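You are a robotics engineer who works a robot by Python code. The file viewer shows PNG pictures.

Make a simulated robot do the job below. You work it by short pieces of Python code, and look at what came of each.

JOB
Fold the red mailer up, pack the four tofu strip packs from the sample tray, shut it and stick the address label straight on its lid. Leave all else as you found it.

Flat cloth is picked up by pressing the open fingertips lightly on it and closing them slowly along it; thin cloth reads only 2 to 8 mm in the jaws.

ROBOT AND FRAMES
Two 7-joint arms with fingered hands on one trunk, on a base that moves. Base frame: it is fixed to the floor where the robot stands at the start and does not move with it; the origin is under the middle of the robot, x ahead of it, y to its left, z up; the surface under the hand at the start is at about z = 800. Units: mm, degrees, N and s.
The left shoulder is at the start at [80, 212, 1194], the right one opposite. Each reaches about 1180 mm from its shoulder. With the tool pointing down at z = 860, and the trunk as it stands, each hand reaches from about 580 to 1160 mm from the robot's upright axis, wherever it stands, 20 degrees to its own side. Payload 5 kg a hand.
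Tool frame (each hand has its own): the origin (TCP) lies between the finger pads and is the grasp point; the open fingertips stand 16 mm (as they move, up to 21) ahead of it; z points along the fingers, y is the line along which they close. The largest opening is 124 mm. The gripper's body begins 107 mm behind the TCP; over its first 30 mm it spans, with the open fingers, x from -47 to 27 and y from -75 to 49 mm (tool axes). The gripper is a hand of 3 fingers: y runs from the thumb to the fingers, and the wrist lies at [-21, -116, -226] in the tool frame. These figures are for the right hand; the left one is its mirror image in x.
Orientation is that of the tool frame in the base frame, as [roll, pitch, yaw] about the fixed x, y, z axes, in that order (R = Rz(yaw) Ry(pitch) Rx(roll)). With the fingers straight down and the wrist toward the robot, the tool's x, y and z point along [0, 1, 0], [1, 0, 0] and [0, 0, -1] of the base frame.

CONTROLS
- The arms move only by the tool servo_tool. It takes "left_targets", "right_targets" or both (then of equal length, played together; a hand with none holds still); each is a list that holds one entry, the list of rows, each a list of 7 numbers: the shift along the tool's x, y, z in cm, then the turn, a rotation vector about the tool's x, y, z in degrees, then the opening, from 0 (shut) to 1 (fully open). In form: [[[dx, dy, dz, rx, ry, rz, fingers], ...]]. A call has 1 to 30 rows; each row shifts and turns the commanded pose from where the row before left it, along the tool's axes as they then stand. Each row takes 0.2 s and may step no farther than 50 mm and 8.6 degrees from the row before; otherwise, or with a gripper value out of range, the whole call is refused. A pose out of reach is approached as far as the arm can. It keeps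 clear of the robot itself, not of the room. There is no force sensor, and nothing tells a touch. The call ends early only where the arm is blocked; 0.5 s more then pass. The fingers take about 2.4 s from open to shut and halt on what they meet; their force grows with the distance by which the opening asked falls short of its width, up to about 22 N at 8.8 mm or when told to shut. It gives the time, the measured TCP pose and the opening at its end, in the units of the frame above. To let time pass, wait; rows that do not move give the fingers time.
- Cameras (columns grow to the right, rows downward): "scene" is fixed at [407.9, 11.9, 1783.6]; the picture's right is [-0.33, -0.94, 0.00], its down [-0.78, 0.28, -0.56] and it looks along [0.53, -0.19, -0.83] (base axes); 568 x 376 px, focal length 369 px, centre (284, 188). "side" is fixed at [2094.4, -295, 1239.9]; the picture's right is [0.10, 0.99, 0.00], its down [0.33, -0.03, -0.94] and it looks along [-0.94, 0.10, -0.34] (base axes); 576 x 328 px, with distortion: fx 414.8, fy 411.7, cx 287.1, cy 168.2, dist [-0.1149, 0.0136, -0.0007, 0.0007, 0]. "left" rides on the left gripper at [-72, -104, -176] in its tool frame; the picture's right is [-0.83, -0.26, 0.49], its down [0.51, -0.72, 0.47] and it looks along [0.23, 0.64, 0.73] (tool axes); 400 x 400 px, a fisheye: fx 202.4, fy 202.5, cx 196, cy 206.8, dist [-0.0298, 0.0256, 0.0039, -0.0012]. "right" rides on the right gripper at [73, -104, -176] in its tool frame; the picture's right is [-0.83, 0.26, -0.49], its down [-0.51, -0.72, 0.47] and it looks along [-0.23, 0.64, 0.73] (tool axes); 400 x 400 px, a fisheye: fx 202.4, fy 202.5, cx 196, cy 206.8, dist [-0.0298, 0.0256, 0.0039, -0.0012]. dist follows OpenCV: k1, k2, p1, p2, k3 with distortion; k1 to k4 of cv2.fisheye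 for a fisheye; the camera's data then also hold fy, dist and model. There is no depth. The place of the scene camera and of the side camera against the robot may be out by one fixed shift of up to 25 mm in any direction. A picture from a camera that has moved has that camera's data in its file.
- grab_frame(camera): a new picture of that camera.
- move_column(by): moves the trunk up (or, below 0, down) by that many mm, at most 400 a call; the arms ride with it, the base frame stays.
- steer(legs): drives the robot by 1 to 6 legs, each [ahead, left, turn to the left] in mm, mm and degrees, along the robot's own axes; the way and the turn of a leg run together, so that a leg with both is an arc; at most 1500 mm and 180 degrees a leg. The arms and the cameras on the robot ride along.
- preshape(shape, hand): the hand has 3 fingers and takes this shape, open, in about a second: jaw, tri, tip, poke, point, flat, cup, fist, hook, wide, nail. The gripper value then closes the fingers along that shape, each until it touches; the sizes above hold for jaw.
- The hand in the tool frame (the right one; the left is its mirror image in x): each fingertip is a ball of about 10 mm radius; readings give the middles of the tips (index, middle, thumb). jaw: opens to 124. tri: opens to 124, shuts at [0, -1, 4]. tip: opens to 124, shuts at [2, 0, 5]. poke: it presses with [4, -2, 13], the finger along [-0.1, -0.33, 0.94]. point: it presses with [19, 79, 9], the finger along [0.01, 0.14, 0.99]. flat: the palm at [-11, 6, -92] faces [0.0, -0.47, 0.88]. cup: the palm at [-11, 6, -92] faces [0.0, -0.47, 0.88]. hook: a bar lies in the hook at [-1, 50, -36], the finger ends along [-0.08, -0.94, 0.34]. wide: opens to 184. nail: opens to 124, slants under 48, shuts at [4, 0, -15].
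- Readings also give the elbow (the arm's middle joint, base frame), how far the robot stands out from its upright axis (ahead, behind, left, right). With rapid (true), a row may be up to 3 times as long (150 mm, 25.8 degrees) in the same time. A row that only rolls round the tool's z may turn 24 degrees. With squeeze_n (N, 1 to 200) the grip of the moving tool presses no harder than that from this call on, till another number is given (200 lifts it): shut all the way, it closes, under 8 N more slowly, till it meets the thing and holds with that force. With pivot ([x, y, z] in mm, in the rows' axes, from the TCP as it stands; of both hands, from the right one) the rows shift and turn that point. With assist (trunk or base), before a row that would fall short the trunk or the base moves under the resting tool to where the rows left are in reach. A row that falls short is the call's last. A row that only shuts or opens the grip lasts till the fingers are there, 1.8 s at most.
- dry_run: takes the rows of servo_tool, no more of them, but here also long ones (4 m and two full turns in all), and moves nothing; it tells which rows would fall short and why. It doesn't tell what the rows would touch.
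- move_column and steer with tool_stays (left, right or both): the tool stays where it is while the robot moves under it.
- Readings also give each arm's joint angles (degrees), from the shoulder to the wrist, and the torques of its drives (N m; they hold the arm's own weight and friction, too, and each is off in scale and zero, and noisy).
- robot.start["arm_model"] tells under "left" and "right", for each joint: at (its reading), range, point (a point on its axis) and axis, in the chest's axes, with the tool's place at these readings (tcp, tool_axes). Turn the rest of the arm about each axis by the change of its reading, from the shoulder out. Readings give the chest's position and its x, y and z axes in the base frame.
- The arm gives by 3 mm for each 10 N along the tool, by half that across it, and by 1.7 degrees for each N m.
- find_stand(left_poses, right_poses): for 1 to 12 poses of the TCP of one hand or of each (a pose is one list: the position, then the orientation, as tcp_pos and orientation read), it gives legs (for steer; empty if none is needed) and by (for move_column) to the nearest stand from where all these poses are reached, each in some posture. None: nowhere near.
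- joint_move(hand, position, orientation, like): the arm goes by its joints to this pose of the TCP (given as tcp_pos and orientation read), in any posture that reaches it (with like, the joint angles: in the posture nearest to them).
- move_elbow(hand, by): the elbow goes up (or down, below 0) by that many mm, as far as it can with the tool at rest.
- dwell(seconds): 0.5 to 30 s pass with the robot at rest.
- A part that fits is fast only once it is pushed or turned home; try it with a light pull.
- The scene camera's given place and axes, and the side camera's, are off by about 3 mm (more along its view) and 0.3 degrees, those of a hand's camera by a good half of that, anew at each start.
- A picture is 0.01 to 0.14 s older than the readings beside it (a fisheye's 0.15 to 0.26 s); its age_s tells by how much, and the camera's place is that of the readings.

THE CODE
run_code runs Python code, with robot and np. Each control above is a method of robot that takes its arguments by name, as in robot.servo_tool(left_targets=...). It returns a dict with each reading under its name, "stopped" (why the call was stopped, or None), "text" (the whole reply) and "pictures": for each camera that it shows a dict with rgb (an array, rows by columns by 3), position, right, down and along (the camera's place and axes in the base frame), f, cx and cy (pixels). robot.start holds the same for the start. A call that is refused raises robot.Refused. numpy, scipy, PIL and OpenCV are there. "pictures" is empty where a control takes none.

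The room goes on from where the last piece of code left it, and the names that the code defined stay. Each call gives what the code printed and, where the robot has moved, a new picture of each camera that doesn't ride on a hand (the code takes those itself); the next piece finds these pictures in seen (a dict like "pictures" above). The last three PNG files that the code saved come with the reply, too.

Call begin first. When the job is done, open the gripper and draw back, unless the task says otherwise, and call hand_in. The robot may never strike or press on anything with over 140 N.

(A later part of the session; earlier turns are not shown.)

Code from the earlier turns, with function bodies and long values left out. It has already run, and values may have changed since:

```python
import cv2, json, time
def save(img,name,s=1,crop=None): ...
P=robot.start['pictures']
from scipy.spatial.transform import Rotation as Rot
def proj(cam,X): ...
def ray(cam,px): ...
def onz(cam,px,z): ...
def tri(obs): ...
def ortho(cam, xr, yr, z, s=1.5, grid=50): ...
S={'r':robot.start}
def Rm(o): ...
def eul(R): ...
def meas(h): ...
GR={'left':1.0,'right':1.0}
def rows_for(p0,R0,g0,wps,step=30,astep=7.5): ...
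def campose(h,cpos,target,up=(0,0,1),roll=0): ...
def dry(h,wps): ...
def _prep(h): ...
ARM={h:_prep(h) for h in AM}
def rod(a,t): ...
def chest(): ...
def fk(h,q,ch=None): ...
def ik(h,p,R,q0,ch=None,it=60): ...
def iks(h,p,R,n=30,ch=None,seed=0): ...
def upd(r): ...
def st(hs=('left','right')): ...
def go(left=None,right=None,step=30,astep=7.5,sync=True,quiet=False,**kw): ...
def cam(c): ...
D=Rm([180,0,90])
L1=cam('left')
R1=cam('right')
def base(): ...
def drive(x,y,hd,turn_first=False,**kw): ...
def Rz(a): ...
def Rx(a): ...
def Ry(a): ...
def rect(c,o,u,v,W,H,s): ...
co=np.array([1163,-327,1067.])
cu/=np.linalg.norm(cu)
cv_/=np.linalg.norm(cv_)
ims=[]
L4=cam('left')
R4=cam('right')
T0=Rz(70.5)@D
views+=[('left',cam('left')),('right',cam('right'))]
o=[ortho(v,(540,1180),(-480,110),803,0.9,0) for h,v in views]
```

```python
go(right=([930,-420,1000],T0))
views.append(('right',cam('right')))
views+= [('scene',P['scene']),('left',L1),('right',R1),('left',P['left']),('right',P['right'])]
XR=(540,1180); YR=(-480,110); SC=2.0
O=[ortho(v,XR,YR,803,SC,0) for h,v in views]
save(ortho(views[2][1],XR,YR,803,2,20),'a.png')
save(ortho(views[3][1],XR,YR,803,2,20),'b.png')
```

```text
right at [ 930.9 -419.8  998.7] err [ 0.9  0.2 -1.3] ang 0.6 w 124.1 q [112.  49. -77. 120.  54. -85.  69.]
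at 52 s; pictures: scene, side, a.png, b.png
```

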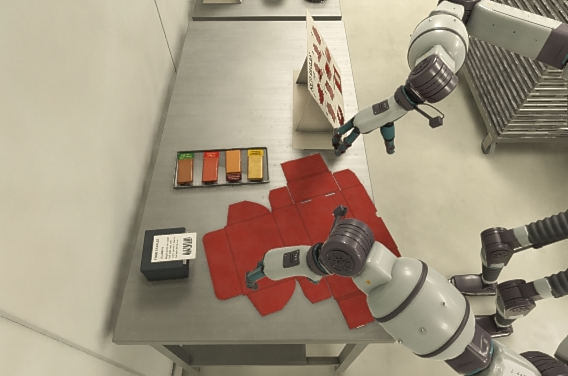

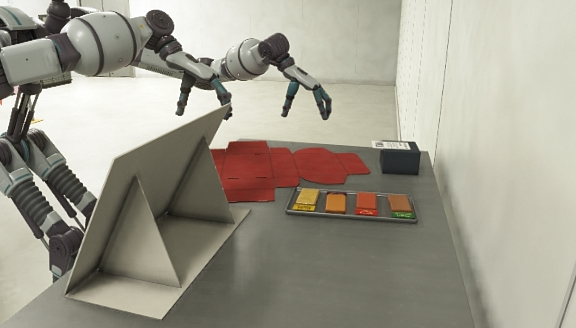

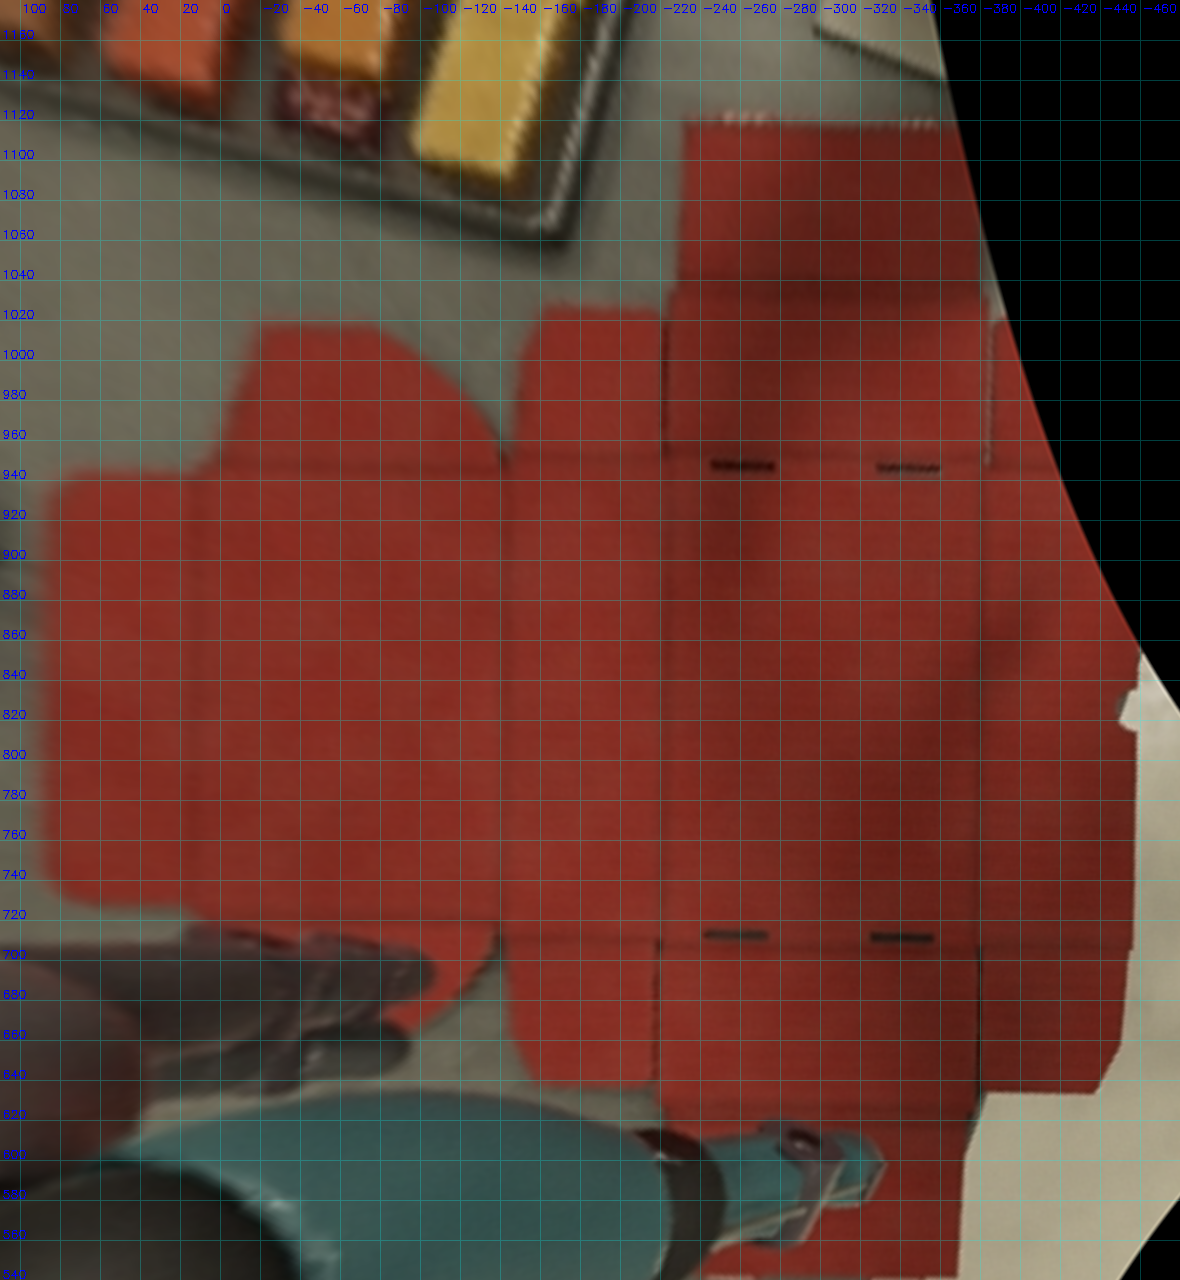

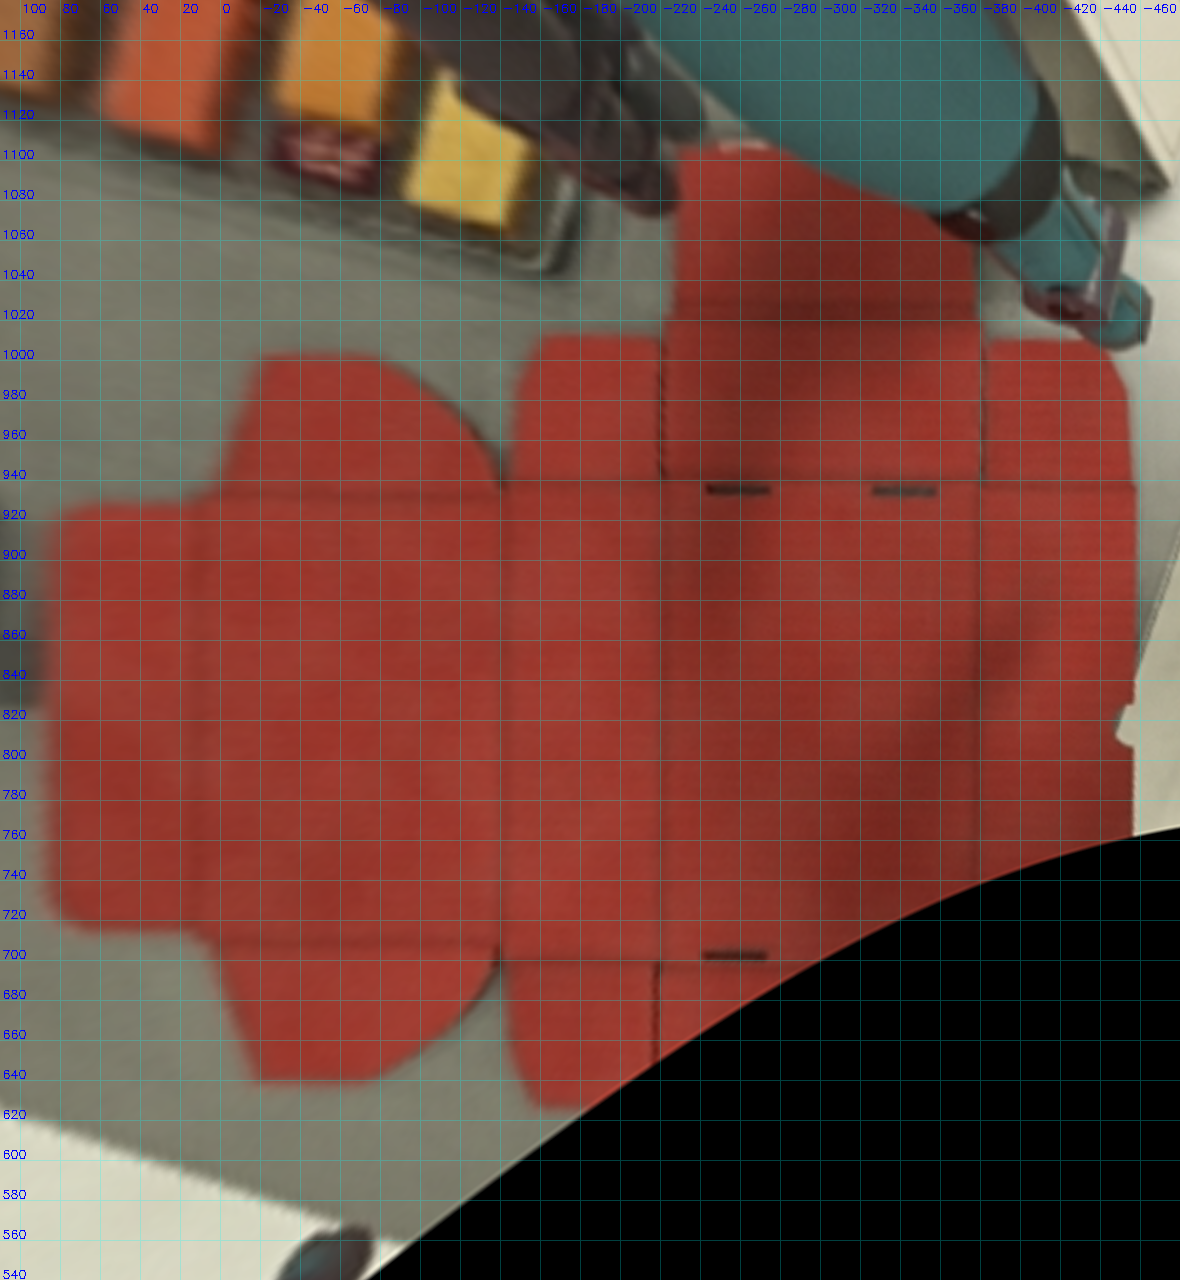

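```python
from scipy.optimize import least_squares
def redness(im):
    im=im.astype(np.float32)+4; return (im[...,0]-im[...,1])/(im[...,0]+im[...,1])
F=[(935,-259),(934,-342),(702,-257),(700,-340),(812,-450),(1010,-160),(1003,-20),(928,78),(714,78),(640,-17),(627,-155),(935,-140),(705,-139),(930,8),(712,8),(1010,-440),(624,-436),(1105,-228),(1104,-378),(532,-225),(530,-368)]
XR=(480,1220); YR=(-500,130)
O=[ortho(v,XR,YR,803,SC,0) for h,v in views]
def o2w(u,v): return np.array([XR[1]-v/SC,YR[1]-u/SC,803])
def w2o(x,y): return (YR[1]-y)*SC,(XR[1]-x)*SC
ref=0
guess={0:(0,0),1:(-7,0),2:(3,0),3:(-7,0),4:(1,0),5:(-7,0),6:(-7,0),7:(30,0),8:(10,0),9:(10,0),10:(10,0),11:(10,0)}
RN=[cv2.GaussianBlur(redness(o),(0,0),1.5) for o in O]
obs=[]
for j,(x,y) in enumerate(F):
    u,v=map(int,w2o(x+7,y)); hw=44 if j>3 else 50; hh=44 if j>3 else 16
    T=RN[ref][v-hh:v+hh,u-hw:u+hw]; line=[]
    for i in range(len(views)):
        uu=u-int(guess[i][1]*SC); vv=v-int(guess[i][0]*SC); m=44
        if min(vv-hh-m,uu-hw-m)<0: m=min(vv-hh,uu-hw)
        A=RN[i][vv-hh-m:vv+hh+m,uu-hw-m:uu+hw+m]
        if A.shape[0]<=T.shape[0] or A.shape[1]<=T.shape[1]: continue
        M=cv2.matchTemplate(A,T,cv2.TM_CCOEFF_NORMED); _,mx,_,l=cv2.minMaxLoc(M)
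        du,dv=l[0]-m+uu-u,l[1]-m+vv-v
        if mx>(0.96 if j>3 else 0.85):
            obs.append((i,j,proj(views[i][1],o2w(u+du,v+dv)))); line.append((i,-dv/SC,-du/SC))
    print(j,(x,y),line)
```

```text
0 (935, -259) [(0, 0.0, 0.0), (4, 11.5, -15.0)]
1 (934, -342) [(0, 0.0, 0.0), (2, 4.5, 2.0), (3, -4.5, 5.5), (6, -3.5, 2.5), (7, 30.5, 5.5), (8, -4.0, -1.5), (9, -4.0, 6.5), (10, -2.5, -2.0), (11, -5.0, 8.0)]
2 (702, -257) [(0, 0.0, 0.0), (2, 0.0, 4.0), (3, -10.0, 3.0), (4, -2.0, 5.0), (6, -5.5, -1.0), (7, 28.5, 6.0), (8, 32.0, -17.5), (9, -4.0, 6.0), (11, -4.5, 6.0)]
3 (700, -340) [(0, 0.0, 0.0), (2, 0.5, 2.5), (3, -18.0, 7.5), (6, -4.5, 0.0), (7, 29.0, 4.0), (9, -3.5, 5.0), (11, -4.0, 6.0)]
4 (812, -450) [(0, 0.0, 0.0), (1, -5.0, 1.5), (2, 1.0, 0.5), (3, -6.5, 2.0), (6, -4.0, 1.0), (7, 30.0, 5.5), (8, 27.0, -14.5), (9, -3.5, 5.5), (11, -4.0, 8.5)]
5 (1010, -160) [(0, 0.0, 0.0), (1, -8.5, 3.0), (2, 6.5, 6.0), (3, -8.0, 7.5), (4, -2.0, 2.5), (5, -8.0, -1.0), (6, -8.5, -1.0), (7, 26.5, 3.0), (8, -6.5, -6.5), (9, -6.5, 5.0), (10, -3.5, -7.0), (11, -8.0, 5.5)]
6 (1003, -20) [(0, 0.0, 0.0), (1, -10.0, 2.0), (2, 7.0, 9.5), (3, -9.5, 9.0), (4, -0.5, 3.0), (5, -9.5, -1.0), (6, -10.5, -5.0), (7, 26.5, 1.5), (8, -6.5, -8.0), (9, -7.0, 4.0), (10, -4.5, -7.5), (11, -8.5, 3.5)]
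7 (928, 78) [(0, 0.0, 0.0), (1, -10.5, 1.5), (2, 6.0, 12.0), (3, -11.0, 11.5), (4, -1.0, 4.0), (5, -10.5, -0.5), (6, -11.0, -7.5), (7, 26.5, 0.5), (8, -6.0, -8.5), (9, -7.0, 2.0), (10, -4.0, -8.5), (11, -8.0, 1.5)]
8 (714, 78) [(0, 0.0, 0.0), (1, -10.0, -0.5), (2, 2.5, 12.5), (3, -13.5, 10.0), (5, -11.5, -1.5), (6, -7.0, -8.0), (7, 26.5, 1.0), (8, -6.0, -7.0), (9, -7.0, 2.0), (10, -5.0, -6.5), (11, -7.5, 2.0)]
9 (640, -17) [(0, 0.0, 0.0)]
10 (627, -155) [(0, 0.0, 0.0), (1, -7.5, 1.0), (3, -12.5, 5.0), (6, -5.0, -2.5), (7, 28.0, 3.0), (8, 19.5, -19.0), (9, -5.0, 3.0), (10, 24.0, -1.0), (11, -5.0, 4.0)]
11 (935, -140) [(0, 0.0, 0.0), (1, -5.0, 3.0), (2, 5.0, 6.5), (3, -7.5, 7.5), (5, -7.0, -0.5), (6, -7.5, -1.5), (7, 24.5, 4.0), (8, -6.5, -4.5), (9, -8.5, 5.5), (10, -4.5, -5.0), (11, -9.5, 6.0)]
12 (705, -139) [(0, 0.0, 0.0), (1, -7.5, 0.5), (2, 0.0, 5.5), (3, -12.0, 5.5), (4, -1.5, 3.0), (5, -7.0, -2.5), (6, -7.0, -2.5), (7, 30.5, 3.0), (9, -4.5, 3.5), (11, -5.0, 4.0)]
13 (930, 8) [(0, 0.0, 0.0), (1, -9.0, 2.0), (2, 5.5, 10.5), (3, -9.5, 10.0), (4, -0.5, 4.0), (5, -9.0, 0.5), (6, -9.5, -4.5), (7, 26.5, 3.5), (8, -6.0, -6.0), (9, -7.0, 4.5), (10, -4.5, -5.0), (11, -8.5, 4.0)]
14 (712, 8) [(0, 0.0, 0.0), (1, -7.5, -0.5), (3, -12.0, 7.5), (4, -1.5, 4.0), (5, -9.5, -1.5), (6, -5.5, -6.5), (7, 27.5, 2.5), (8, -4.5, -5.5), (9, -6.0, 3.0), (10, -3.5, -5.0), (11, -6.5, 3.5)]
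15 (1010, -440) [(0, 0.0, 0.0), (1, -4.5, 3.0), (2, 25.0, 19.5), (5, 13.5, -1.0), (7, 29.0, 5.0), (8, -3.0, -5.5), (10, -0.5, -7.5)]
16 (624, -436) [(0, 0.0, 0.0), (1, -7.0, -15.5), (2, -1.0, 0.5), (6, -10.5, -10.5), (7, 29.0, 4.5)]
17 (1105, -228) [(0, 0.0, 0.0), (1, -7.0, 5.0), (2, 8.0, 5.0), (7, 27.0, 3.5), (8, -6.5, -5.5), (9, -7.5, 6.0), (10, -3.5, -6.5), (11, -9.5, 7.0)]
18 (1104, -378) [(0, 0.0, 0.0), (1, -5.5, 4.0), (2, 18.0, -19.5), (5, -5.0, -1.0), (7, 29.5, 5.5), (8, -1.5, -7.0), (9, -6.5, 9.0), (10, 2.5, -9.0), (11, -8.0, 10.0)]
19 (532, -225) [(0, 0.0, 0.0), (4, -1.5, 2.5), (6, -23.5, -18.5), (7, 28.5, 3.5), (9, -4.5, 3.0), (11, -4.5, 4.0)]
20 (530, -368) [(0, 0.0, 0.0), (2, -2.0, 1.5), (7, 29.5, 4.0), (9, -3.5, 3.5), (11, -3.5, 4.5)]
at 52 s; pictures: none, as the robot has not moved
```

```python
def pts_patch(o,a,b,n,m): return np.array([np.array(o)+np.array(a)*i/(n-1)+np.array(b)*j/(m-1) for i in range(n) for j in range(m)],float)
CARD=np.vstack([pts_patch([1155,-327,1070],[393,-148,0],[-55,-140,-265],18,14),pts_patch([1155,-327,1070],[393,-148,0],[10,35,-265],18,12)])
DISP=pts_patch([830,140,885],[120,-42,0],[45,125,0],6,6)
def segd(a,b,X):
    d=b-a; t=np.clip((X-a)@d/max(d@d,1e-9),0,1); return np.linalg.norm(X-a-t[:,None]*d,axis=1).min()
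TC=np.array([490,-326.]); TU=np.array([0.9426,-0.334]); TV=np.array([0.334,0.9426])
def caps(h,q,ch=None):
    p,R,pts,axs=fk(h,q,ch); s=1 if h=='right' else -1
    w=lambda v:p+R@np.array([v[0]*s,v[1],v[2]],float)
    return [('upper',pts[2],pts[3],75),('fore',pts[3],pts[4],70),('fore2',pts[4],pts[4]+(pts[5]-pts[4])*0.6,72),('wrist',pts[4]+(pts[5]-pts[4])*0.6,pts[5],55),('hand',pts[5],w([-10,-15,-110]),42),('cam',w([0,-100,-190]),w([75,-104,-176]),20),('fing',w([-5,30,-90]),w([-3,55,-10]),25),('thumb',w([0,-35,-110]),w([0,-60,-10]),22)]
def clear(h,q,ch=None):
    out={}
    for n,a,b,r in caps(h,q,ch):
        X=np.array([a+(b-a)*t for t in np.linspace(0,1,8)])
        uv=np.stack([(X[:,:2]-TC)@TU,(X[:,:2]-TC)@TV],1)
        d={'card':segd(a,b,CARD)-r,'wall':(735-uv[:,1]).min()-r}
        if n not in('fing','thumb'):
            d['disp']=segd(a,b,DISP)-r
            d['table']=np.sqrt(np.minimum(uv[:,0],0)**2+np.minimum(uv[:,1],0)**2+np.maximum(X[:,2]-803,0)**2).min()-r
        for k,v in d.items():
            if k not in out or v<out[k][0]: out[k]=(int(v),n)
    return out
def sim(h,wps,q=None,ch=None,start=None,verbose=True):
    q=np.array(S['r'][h+'_joint angles'],float) if q is None else q
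    p,R=meas(h) if start is None else start; worst={}; emax=0; mg=999; qs=[]
    if isinstance(wps,tuple): wps=[wps]
    for a in wps:
        p1=p if a[0] is None else np.array(a[0],float); R1=R if a[1] is None else a[1]
        rv=Rot.from_matrix(R.T@R1).as_rotvec(); n=max(1,int(np.ceil(max(np.linalg.norm(p1-p)/50,np.degrees(np.linalg.norm(rv))/10))))
        for i in range(1,n+1):
            q,e=ik(h,p+(p1-p)*i/n,R@Rot.from_rotvec(rv*i/n).as_matrix(),q,ch); emax=max(emax,e)
            mg=min(mg,np.min(np.minimum(q-ARM[h]['rng'][:,0],ARM[h]['rng'][:,1]-q)))
            for k,v in clear(h,q,ch).items():
                if k not in worst or v[0]<worst[k][0]: worst[k]=v
        p,R=p1,R1; qs.append(q)
    if verbose: print('sim',h,'err %.3f margin %.0f'%(emax,mg),worst,'q_end',np.round(q))
    return emax,worst,qs
def snap(*cs):
    upd(robot.dwell(seconds=0.6)); out=[cam(c) for c in cs]; return out if len(cs)>1 else out[0]
V2=[]
seq=[(([680,-100,930],T0),([930,-420,1000],T0)),(([640,-300,930],T0),([960,-380,920],T0)),(([700,-330,900],Rz(100)@D),([980,-330,900],Rz(90)@D)),(([690,-200,980],Rz(45)@D),([950,-250,950],Rz(65)@D))]
for l,r in seq:
    sim('left',l); sim('right',r)
```

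```text
sim left err 0.000 margin 37 {'card': (432, 'cam'), 'wall': (378, 'fing'), 'disp': (295, 'hand'), 'table': (195, 'hand')} q_end [ 94.  34. -51.  82.  43. -78.  35.]
sim right err 0.000 margin 24 {'card': (162, 'fing'), 'wall': (596, 'fing'), 'disp': (539, 'hand'), 'table': (265, 'hand')} q_end [113.  49. -76. 120.  55. -86.  68.]
sim left err 0.000 margin 25 {'card': (433, 'cam'), 'wall': (418, 'fing'), 'disp': (330, 'hand'), 'table': (195, 'hand')} q_end [ 84.  47. -49. 118.  42. -90.  53.]
sim right err 0.000 margin 27 {'card': (135, 'fing'), 'wall': (548, 'fing'), 'disp': (474, 'hand'), 'table': (185, 'hand')} q_end [107.  48. -80. 112.  49. -77.  66.]
sim left err 0.000 margin 2 {'card': (340, 'cam'), 'wall': (421, 'fing'), 'disp': (327, 'hand'), 'table': (164, 'hand')} q_end [  84.   33.  -55.  115.   27. -113.   81.]
sim right err 0.000 margin 29 {'card': (109, 'hand'), 'wall': (497, 'fing'), 'disp': (420, 'hand'), 'table': (165, 'hand')} q_end [107.  47. -80. 101.  59. -62.  39.]
sim left err 0.000 margin 36 {'card': (434, 'fing'), 'wall': (408, 'fing'), 'disp': (326, 'hand'), 'table': (212, 'hand')} q_end [ 93.  40. -48.  96.  59. -79.  18.]
sim right err 0.000 margin 30 {'card': (157, 'fore2'), 'wall': (430, 'fing'), 'disp': (363, 'hand'), 'table': (214, 'hand')} q_end [111.  34. -79.  91.  50. -78.  63.]
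at 52 s; pictures: none, as the robot has not moved
```

```python
seq[2]=(([700,-300,900],Rz(88)@D),seq[2][1])
for l,r in seq:
    go(left=l,right=r,quiet=True); a,b=snap('left','right'); V2+=[('left',a),('right',b)]
views=[('left',L4)]+V2+[('scene',P['scene']),('left',P['left']),('right',P['right'])]
O=[ortho(v,XR,YR,803,SC,0) for h,v in views]
RN=[cv2.GaussianBlur(redness(o),(0,0),1.5) for o in O]
obs=[]
for j,(x,y) in enumerate(F):
    u,v=map(int,w2o(x+7,y)); hw=44 if j>3 else 50; hh=44 if j>3 else 16
    T=RN[ref][v-hh:v+hh,u-hw:u+hw]; line=[]
    for i in range(len(views)):
        gx=28 if views[i][0]=='scene' else -3
        uu=u; vv=v-int(gx*SC); m=26
        A=RN[i][vv-hh-m:vv+hh+m,uu-hw-m:uu+hw+m]
        M=cv2.matchTemplate(A,T,cv2.TM_CCOEFF_NORMED); _,mx,_,l=cv2.minMaxLoc(M)
        du,dv=l[0]-m+uu-u,l[1]-m+vv-v
        if mx>(0.965 if j>3 else 0.87) and 0<l[0]<2*m and 0<l[1]<2*m:
            obs.append((i,j,proj(views[i][1],o2w(u+du,v+dv)))); line.append((i,-dv/SC,-du/SC))
    print(j,(x,y),line)
```

```text
0 (935, -259) [(0, 0.0, 0.0)]
1 (934, -342) [(0, 0.0, 0.0), (3, -2.5, 1.0), (7, -2.0, 2.0), (11, -5.0, 8.0)]
2 (702, -257) [(0, 0.0, 0.0), (1, -2.0, 0.5), (2, -7.0, 2.0), (3, -1.5, 1.0), (4, -7.5, -0.5), (5, -1.5, 0.5), (7, -3.0, 1.5), (8, -5.5, 1.0), (9, 28.5, 6.0), (11, -4.5, 6.0)]
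3 (700, -340) [(0, 0.0, 0.0), (2, -6.0, 1.5), (3, -1.0, 1.0), (5, -1.5, 0.0), (7, -3.0, 1.0), (9, 29.0, 4.0), (11, -4.0, 6.0)]
4 (812, -450) [(0, 0.0, 0.0), (2, -5.5, 2.5), (3, -2.5, 1.0), (4, -6.0, 0.5), (5, -2.0, 0.5), (6, -6.0, 0.0), (7, -3.5, 1.0), (9, 30.0, 5.5), (11, -4.0, 8.5)]
5 (1010, -160) [(0, 0.0, 0.0), (1, -3.0, -0.5), (2, -9.0, 3.0), (3, -3.0, 0.5), (4, -9.5, 0.5), (5, -3.5, -1.0), (7, -3.5, 0.0), (8, -8.0, 2.0), (9, 26.5, 3.0), (10, -3.5, -7.0), (11, -8.0, 5.5)]
6 (1003, -20) [(0, 0.0, 0.0), (1, -2.5, -1.0), (2, -11.0, 1.5), (3, -2.5, -0.5), (4, -11.0, -1.0), (5, -3.5, -2.5), (6, -10.5, -0.5), (7, -3.5, 0.0), (8, -10.0, 0.5), (9, 26.5, 1.5), (10, -4.5, -7.5), (11, -8.5, 3.5)]
7 (928, 78) [(0, 0.0, 0.0), (1, -2.5, -1.5), (2, -11.5, -1.0), (3, -2.5, -1.0), (4, -11.5, -2.0), (5, -3.5, -3.0), (6, -12.0, -1.0), (7, -3.5, -0.5), (8, -10.0, -1.5), (9, 26.5, 0.5), (10, -4.0, -8.5), (11, -8.0, 1.5)]
8 (714, 78) [(0, 0.0, 0.0), (2, -10.0, -1.5), (3, -1.5, -1.0), (4, -10.0, -2.5), (5, -2.0, -1.5), (6, -11.0, -2.5), (8, -9.0, -2.0), (9, 26.5, 1.0), (10, -5.0, -6.5), (11, -7.5, 2.0)]
9 (640, -17) [(0, 0.0, 0.0)]
10 (627, -155) [(0, 0.0, 0.0), (2, -7.5, 0.5), (3, -1.0, -0.5), (4, -8.0, -0.5), (6, -8.0, -1.5), (9, 28.0, 3.0), (11, -5.0, 4.0)]
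11 (935, -140) [(0, 0.0, 0.0), (2, -7.0, 3.0), (3, -2.0, 0.0), (4, -7.5, 0.5), (5, -1.0, -1.0), (6, -5.5, 1.5), (7, -5.0, 0.5), (8, -7.0, 2.0), (10, -4.5, -5.0), (11, -9.5, 6.0)]
12 (705, -139) [(0, 0.0, 0.0), (2, -8.5, 0.5), (3, -2.5, -0.5), (4, -9.0, -0.5), (6, -8.0, -1.5), (7, -3.5, 0.5), (8, -6.5, -0.5), (9, 30.5, 3.0), (11, -5.0, 4.0)]
13 (930, 8) [(0, 0.0, 0.0), (1, -2.5, 0.0), (2, -10.5, 1.0), (3, -3.0, -0.5), (4, -10.5, -1.0), (5, -3.0, -1.5), (6, -10.0, 0.5), (7, -3.5, 0.5), (8, -9.5, 1.5), (9, 26.5, 3.5), (10, -4.5, -5.0), (11, -8.5, 4.0)]
14 (712, 8) [(0, 0.0, 0.0), (1, -2.0, 0.0), (2, -8.5, -1.5), (3, -1.5, -1.0), (4, -8.5, -2.0), (5, -1.5, -2.0), (6, -8.5, -3.0), (8, -7.5, -1.5), (9, 27.5, 2.5), (10, -3.5, -5.0), (11, -6.5, 3.5)]
15 (1010, -440) [(0, 0.0, 0.0), (6, -5.0, 0.5), (7, -4.0, 1.5), (8, -4.0, 2.0), (9, 29.0, 5.0), (10, -0.5, -7.5)]
16 (624, -436) [(0, 0.0, 0.0), (3, -1.0, 0.5), (5, -1.5, 0.5), (7, -3.5, 0.5), (9, 29.0, 4.5)]
17 (1105, -228) [(0, 0.0, 0.0), (3, -2.0, 1.0), (5, -3.5, -0.5), (7, -4.0, 1.0), (9, 27.0, 3.5), (10, -3.5, -6.5), (11, -9.5, 7.0)]
18 (1104, -378) [(0, 0.0, 0.0), (3, -2.0, 1.0), (6, -5.5, 2.0), (7, -3.5, 1.5), (8, -5.0, 4.0), (9, 29.5, 5.5), (10, 2.5, -9.0), (11, -8.0, 10.0)]
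19 (532, -225) [(0, 0.0, 0.0), (1, -2.0, -1.0), (6, -8.0, -1.0), (7, -3.5, 0.0), (9, 28.5, 3.5), (11, -4.5, 4.0)]
20 (530, -368) [(0, 0.0, 0.0), (3, -0.5, 0.5), (5, -0.5, 0.5), (7, -3.0, 0.5), (9, 29.5, 4.0), (11, -3.5, 4.5)]
at 60 s; pictures: scene, side
```

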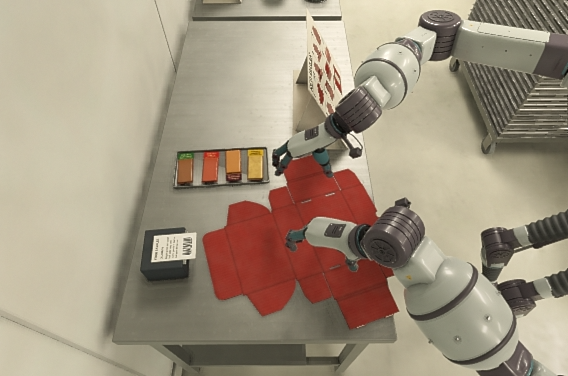

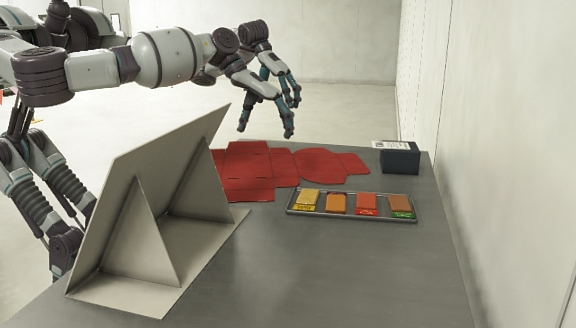

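```python
COR={k:np.zeros(6) for k in ('left','right','scene','side')}
def fix(name,c,cor=None):
    k=COR[name] if cor is None else cor
    M=np.stack([c['right'],c['down'],c['along']],1); U,_,V=np.linalg.svd(M); M=U@V
    pos=c['position']+(M@k[:3] if name in('left','right') else k[:3])
    M=M@Rot.from_rotvec(np.radians(k[3:])).as_matrix()
    d=dict(c); d.update(position=pos,right=M[:,0],down=M[:,1],along=M[:,2]); return d
nF=len(F); nV=len(views)
def res(x,ret=False):
    cor={'left':x[0:6],'right':x[6:12],'scene':x[12:18]}; z=x[18]; X=x[19:19+3*nF].reshape(-1,3); vn=x[19+3*nF:].reshape(-1,6)
    cs=[fix(h,v,cor[h]+vn[i]) for i,(h,v) in enumerate(views)]
    r=[(proj(cs[i],X[j])-px)/0.3 for i,j,px in obs]
    if ret: return r
    pr=[x[0:3]/1.8,x[3:6]/0.2,x[6:9]/1.8,x[9:12]/0.2,x[12:15]/20,x[15:18]/0.3,(X[:,2]-z)/1.0,(X[:,:2]-np.array(F)).ravel()/100,(vn[:,:3]/0.3).ravel(),(vn[:,3:]/0.06).ravel()]
    return np.concatenate(r+pr)
x0=np.r_[np.zeros(18),803,np.array([[a,b,803] for a,b in F]).ravel(),np.zeros(6*nV)]
sol=least_squares(res,x0,loss='soft_l1',f_scale=1.5,max_nfev=40); x=sol.x
np.set_printoptions(precision=2)
print(x[0:6],x[6:12],x[12:18],x[18]); print(x[19:19+3*nF].reshape(-1,3))
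print('rms px',np.sqrt(np.mean(np.array(res(x,True))**2))*0.3, np.median(np.abs(res(x,True)))*0.3)
print(x[19+3*nF:].reshape(-1,6))
np.set_printoptions(precision=1)
COR['left']=x[0:6]; COR['right']=x[6:12]; COR['scene']=x[12:18]; COR['side'][:3]=x[12:15]
```

```text
[-1.29 -1.41  1.25 -0.2  -0.04 -0.04] [ 2.22  0.21  1.7  -0.05  0.17  0.19] [-26.79  -3.93  -1.35  -0.15   0.06  -0.01] 804.8074077772484
[[ 937.98 -257.6   804.81]
 [ 938.   -339.12  804.31]
 [ 706.61 -255.19  804.36]
 [ 705.01 -338.2   804.77]
 [ 816.33 -447.3   804.56]
 [1010.82 -159.74  805.24]
 [1002.95  -22.23  805.58]
 [ 928.32   73.55  805.96]
 [ 716.86   74.53  805.25]
 [ 644.18  -17.81  804.81]
 [ 631.81 -155.11  804.9 ]
 [ 938.42 -138.67  803.89]
 [ 709.07 -139.37  805.09]
 [ 931.28    7.07  804.88]
 [ 715.92    6.42  804.66]
 [1013.86 -437.51  804.29]
 [ 629.45 -434.11  804.75]
 [1105.11 -226.64  805.23]
 [1107.11 -374.81  804.27]
 [ 537.33 -224.75  805.04]
 [ 535.95 -366.58  804.43]]
rms px 0.16938658868047593 0.09799587270524057
[[-0.12  0.04  0.31 -0.05 -0.05  0.01]
 [ 0.16  0.19  0.05 -0.04  0.07  0.05]
 [-0.08  0.19 -0.08 -0.05 -0.03  0.  ]
 [-0.12 -0.05 -0.52  0.02  0.01 -0.  ]
 [-0.02 -0.31  0.23  0.05  0.02  0.01]
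 [-0.15 -0.2  -0.2   0.06 -0.04 -0.07]
 [ 0.02 -0.01  0.23  0.    0.   -0.01]
 [ 0.45 -0.15  0.14  0.04  0.11 -0.04]
 [-0.1   0.1  -0.22 -0.04 -0.05  0.03]
 [-0.   -0.   -0.   -0.01  0.   -0.  ]
 [-0.14  0.14  0.13 -0.05 -0.08  0.05]
 [ 0.26  0.   -0.1   0.04  0.08 -0.02]]
at 60 s; pictures: none, as the robot has not moved
```

```python
def cam(c):
    r=robot.grab_frame(camera=c); return fix(c,r['pictures'][c])
def plan_view(c,org,yaw,ar,br,z,s=2):
    # a to the right, b up
    A,B=np.meshgrid(np.arange(ar[0],ar[1],1/s),np.arange(br[1],br[0],-1/s)); ca,sa=np.cos(np.radians(yaw)),np.sin(np.radians(yaw))
    W=np.stack([org[0]+A*ca-B*sa,org[1]+A*sa+B*ca,np.full_like(A,z)],-1); uv=proj(c,W).astype(np.float32)
    return cv2.remap(c['rgb'],uv[...,0],uv[...,1],cv2.INTER_CUBIC)
def gridon(im,ar,br,s,g=20):
    im=im.copy(); ov=im.copy()
    for a in np.arange(np.ceil(ar[0]/g)*g,ar[1],g):
        c=int(round((a-ar[0])*s)); cv2.line(ov,(c,0),(c,im.shape[0]),(0,255,255),1)
    for b in np.arange(np.ceil(br[0]/g)*g,br[1],g):
        r=int(round((br[1]-b)*s)); cv2.line(ov,(0,r),(im.shape[1],r),(0,255,255),1)
    im=cv2.addWeighted(im,0.82,ov,0.18,0); g2=g*int(np.ceil(38/(g*s)))
    for a in np.arange(np.ceil(ar[0]/g2)*g2,ar[1],g2): cv2.putText(im,str(int(a)),(int((a-ar[0])*s)+1,11),0,0.38,(0,0,255),1)
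    for b in np.arange(np.ceil(br[0]/g)*g,br[1],g): cv2.putText(im,str(int(b)),(1,int((br[1]-b)*s)-1),0,0.38,(0,0,255),1)
    return im
FV=[fix(h,v) for h,v in views]
ar=(-300,300); br=(-170,400)
st_=np.stack([plan_view(c,(821.5,-300),-0.7,ar,br,804,2) for c in FV[:10]]).astype(np.float32)
valid=st_.sum(-1)>60; st_[~valid]=np.nan
mos=np.nan_to_num(np.nanmedian(st_,0)).astype(np.uint8)
save(gridon(np.clip(mos*1.3,0,255).astype(np.uint8),ar,br,2),'a.png')
ar2=(60,300); br2=(-170,170)
save(gridon(np.clip(plan_view(FV[6],(821.5,-300),-0.7,ar2,br2,804,3.5)*1.4,0,255).astype(np.uint8),ar2,br2,3.5,10),'b.png')
ar2=(-300,-60)
save(gridon(np.clip(plan_view(FV[3],(821.5,-300),-0.7,ar2,br2,804,3.5)*1.4,0,255).astype(np.uint8),ar2,br2,3.5,10),'c.png')
```

```text
at 60 s; pictures: a.png, b.png, c.png
```

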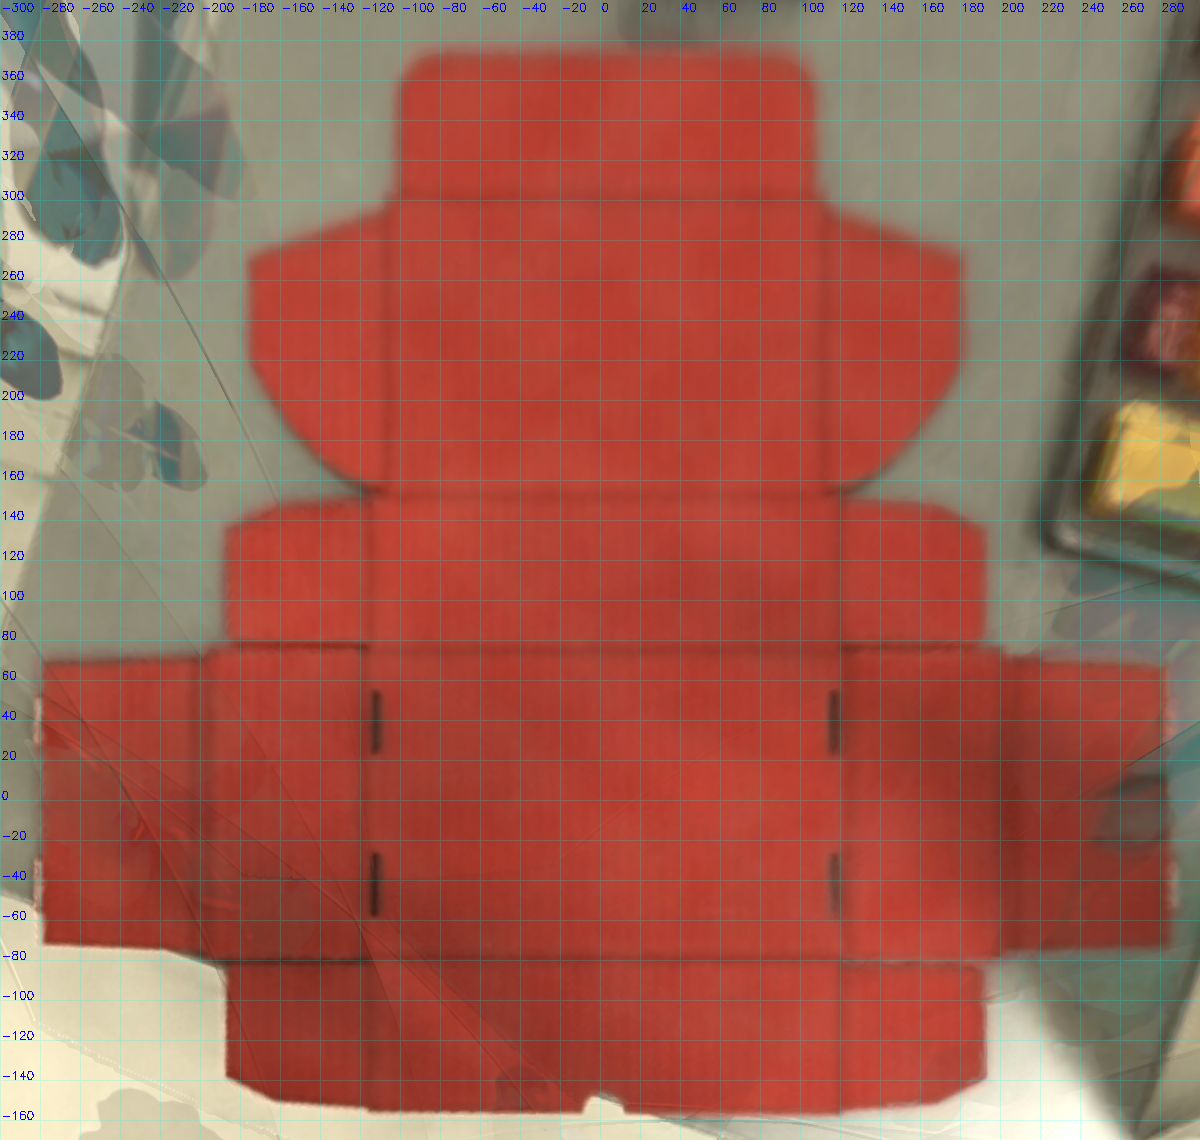

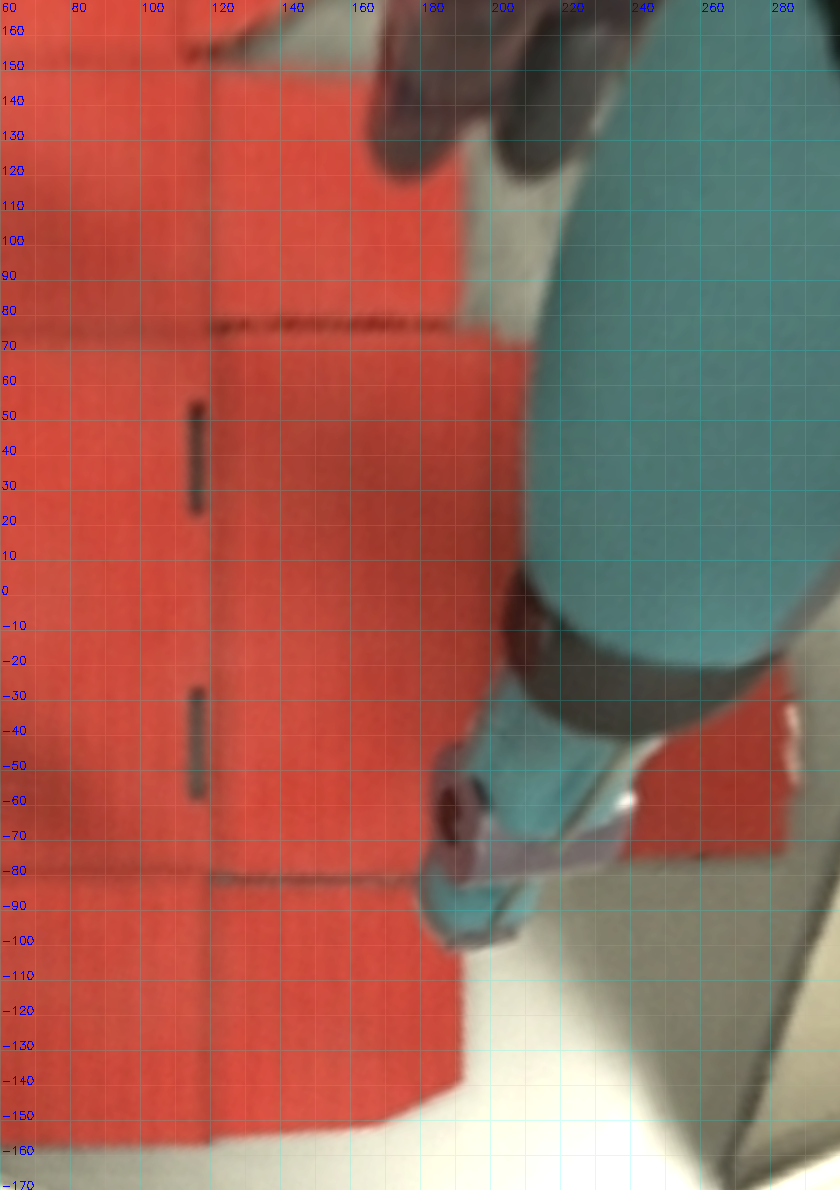

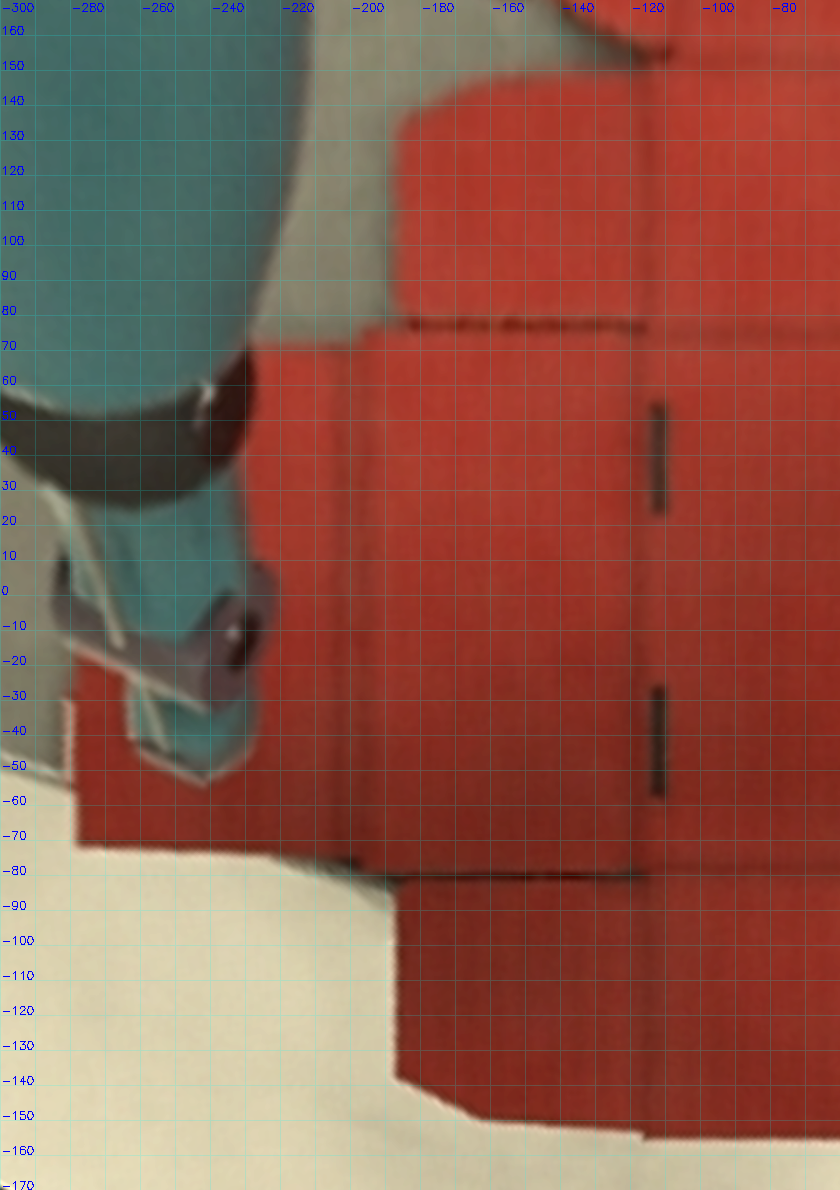

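```python
wl=([640,-250,1000],Rz(90)@D); wr=([900,-220,900],Rz(115)@D)
wl=([660,-270,1000],Rz(70)@D); wr=([900,-260,880],Rz(100)@D)
sim('left',wl); sim('right',wr)
go(left=wl,right=wr)
def handview(c,h,x=0,s=2.0):
    p,R=meas(h); Yy,Zz=np.meshgrid(np.arange(170,-170,-1/s),np.arange(-200,40,1/s))
    W=p+np.stack([np.full_like(Yy,x),Yy,Zz],-1)@R.T; uv=proj(c,W).astype(np.float32)
    im=cv2.remap(c['rgb'],uv[...,0],uv[...,1],cv2.INTER_CUBIC)
    return gridon(im,(-170,170),(-40,200),s,20)
c=snap('right'); save(c['rgb'],'a.png',2); save(handview(c,'left'),'b.png')
```

```text
sim left err 0.000 margin 21 {'card': (443, 'fing'), 'wall': (496, 'fing'), 'disp': (416, 'hand'), 'table': (251, 'hand')} q_end [ 92.  43. -49. 112.  47. -94.  50.]
sim right err 0.000 margin 42 {'card': (124, 'fore2'), 'wall': (437, 'fing'), 'disp': (345, 'hand'), 'table': (145, 'hand')} q_end [107.  36. -81.  91.  62. -58.  29.]
left at [ 658.3 -270.3 1000.6] err [-1.7 -0.3  0.6] ang 0.3 w 123.9 q [ 92.  43. -50. 112.  47. -94.  50.]
right at [ 899.5 -257.8  880.5] err [-0.5  2.2  0.5] ang 0.3 w 124.1 q [107.  36. -81.  91.  62. -58.  29.]
at 62 s; pictures: scene, side, a.png, b.png
```

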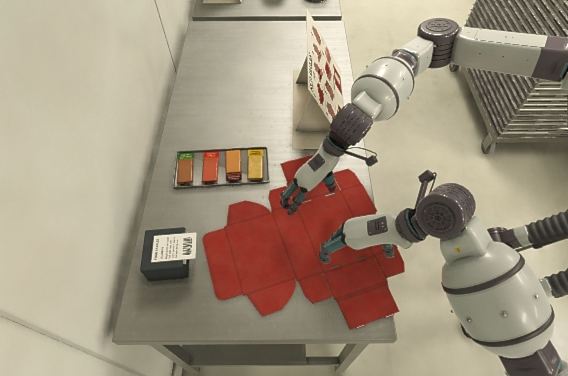

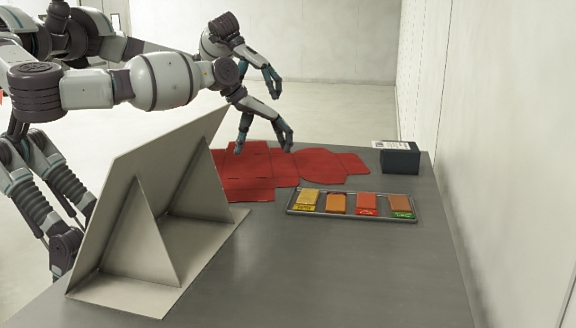

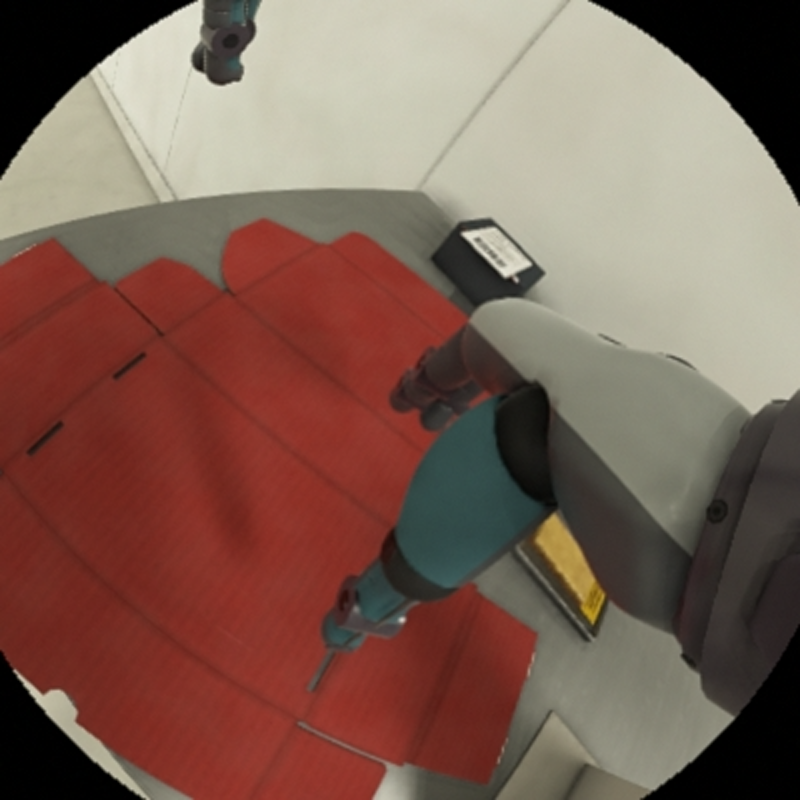

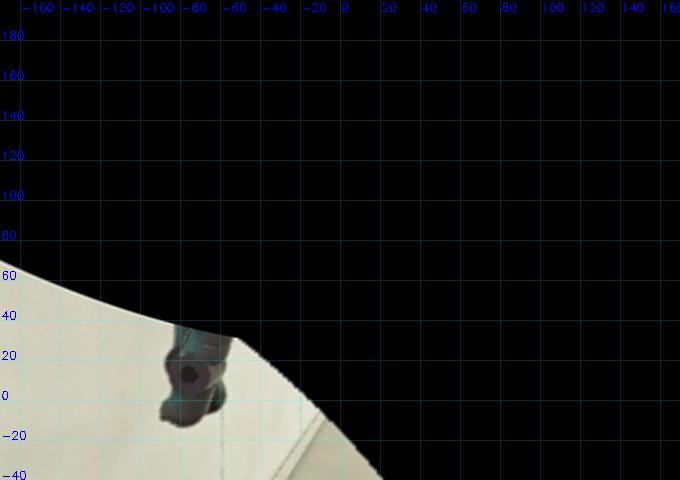

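```python
wl=([690,-220,870],Rz(40)@D); wr=([930,-330,900],Rz(95)@D@Rx(-15))
sim('left',wl); sim('right',wr)
go(left=wl,right=wr)
def shape(h,s):
    upd(robot.preshape(shape=s,hand=h)); GR[h]=1.0
def grip(h,g,**kw):
    r=upd(robot.servo_tool(**{h+'_targets':[[[0,0,0,0,0,0,g]]]},**kw)); GR[h]=g; return r[h+'_gripper_width']
c=snap('right'); save(c['rgb'],'a.png',2); save(handview(c,'left'),'b.png')
```

```text
sim left err 0.000 margin 29 {'card': (423, 'fing'), 'wall': (494, 'fing'), 'disp': (364, 'hand'), 'table': (135, 'hand')} q_end [ 86.  42. -53.  97.  58. -68.  14.]
sim right err 0.000 margin 34 {'card': (149, 'fore2'), 'wall': (489, 'fing'), 'disp': (393, 'hand'), 'table': (152, 'hand')} q_end [101.  50. -79. 110.  41. -50.  48.]
left at [ 692.8 -218.5  869.4] err [ 2.8  1.5 -0.6] ang 0.4 w 123.9 q [ 86.  42. -53.  97.  58. -68.  14.]
right at [ 928.8 -331.4  898.8] err [-1.2 -1.4 -1.2] ang 0.6 w 124.1 q [100.  50. -78. 110.  42. -51.  47.]
at 65 s; pictures: scene, side, a.png, b.png
```

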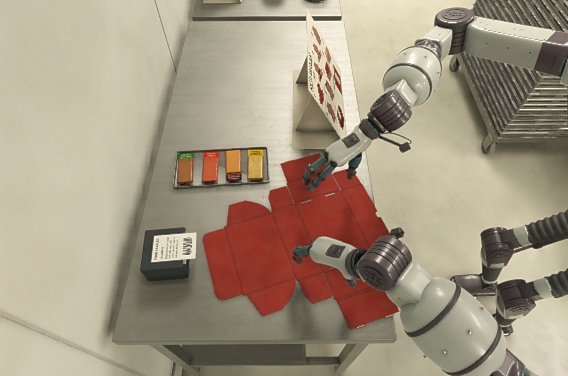

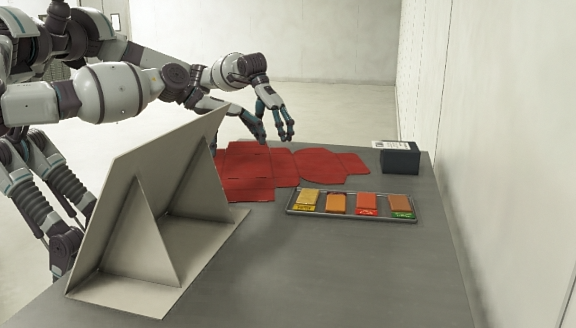

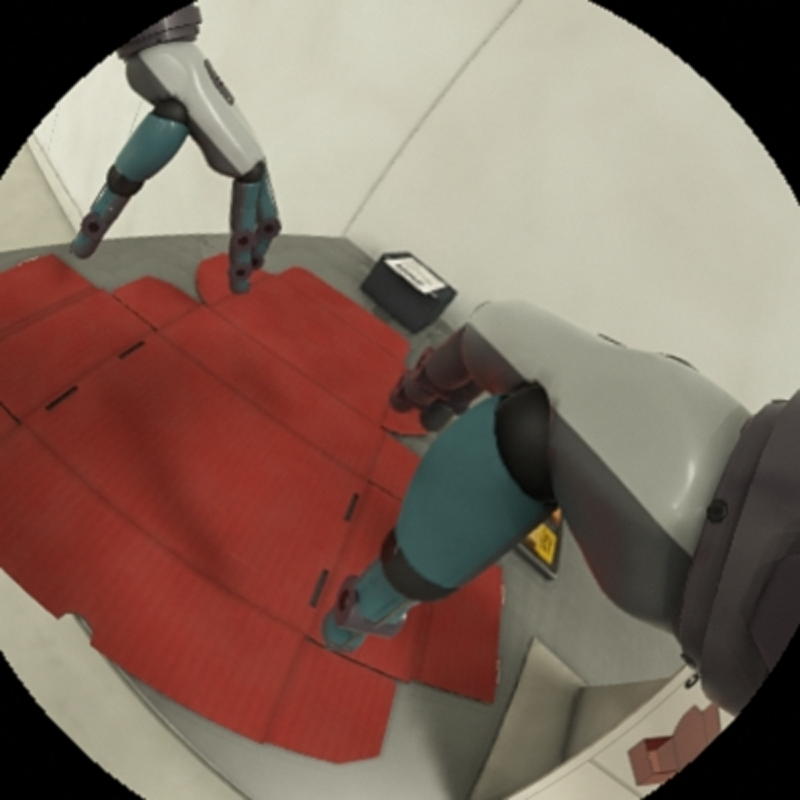

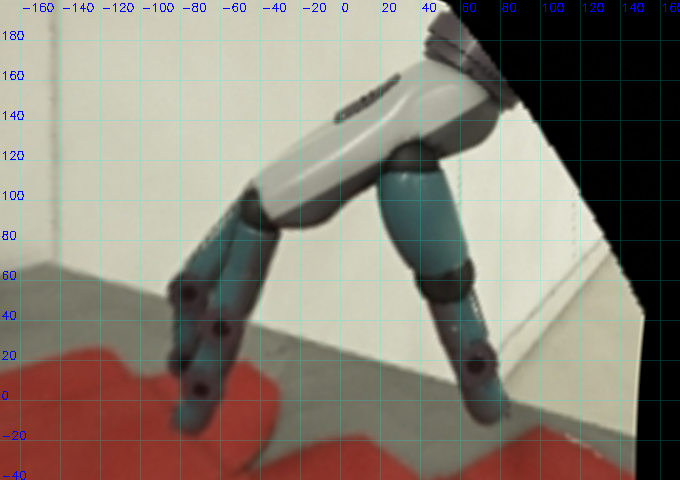

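```python
tiles=[]; TIPS={}
for s,g in [('jaw',0.4),('jaw',0),('tip',0),('poke',1),('poke',0),('point',1),('flat',1),('nail',0.3),('nail',0)]:
    if S['r']['left_shape']!=s: shape('left',s)
    grip('left',g); grip('left',g); c=snap('right'); t=handview(c,'left',0,1.6); cv2.putText(t,f'{s} {g}',(200,370),0,0.8,(0,0,0),2); tiles.append(t)
    TIPS[(s,g)]=S['r']['left_fingertips']; print(s,g,S['r']['left_gripper_width'],S['r']['left_fingertips'])
save(np.vstack([np.hstack(tiles[i:i+3]) for i in (0,3,6)]),'a.png')
shape('left','jaw')
```

```text
jaw 0.4 49.9 [[-7.9, 34.9, 5.4], [14.6, 35.0, 5.0], [-0.7, -36.2, 3.4]]
jaw 0 0.0 [[-7.7, 5.9, 4.9], [15.6, 1.7, 3.7], [1.2, -6.4, 2.6]]
tip 0 0.0 [[-3.9, 1.5, 4.0], [13.0, -3.7, -62.3], [0.8, -10.1, 3.9]]
poke 1 0.0 [[-5.4, 2.5, 3.9], [12.8, -4.2, -56.2], [-8.7, -4.5, -50.9]]
poke 0 0.0 [[-5.4, 2.5, 3.9], [12.8, -4.2, -56.2], [-8.7, -4.5, -50.9]]
point 1 0.0 [[-19.3, 78.1, -0.8], [14.0, -9.2, -69.6], [-22.3, 37.3, -31.6]]
flat 1 118.9 [[-15.6, 118.1, -29.9], [15.1, 131.0, -23.6], [-51.9, 69.3, -57.8]]
nail 0.3 37.9 [[-4.2, 28.4, -15.0], [13.2, -4.0, -57.2], [-3.4, -28.9, -16.0]]
nail 0 0.3 [[-8.2, 4.1, -14.8], [13.1, -3.6, -70.4], [-1.2, -7.6, -18.1]]
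at 99 s; pictures: scene, side, a.png
```

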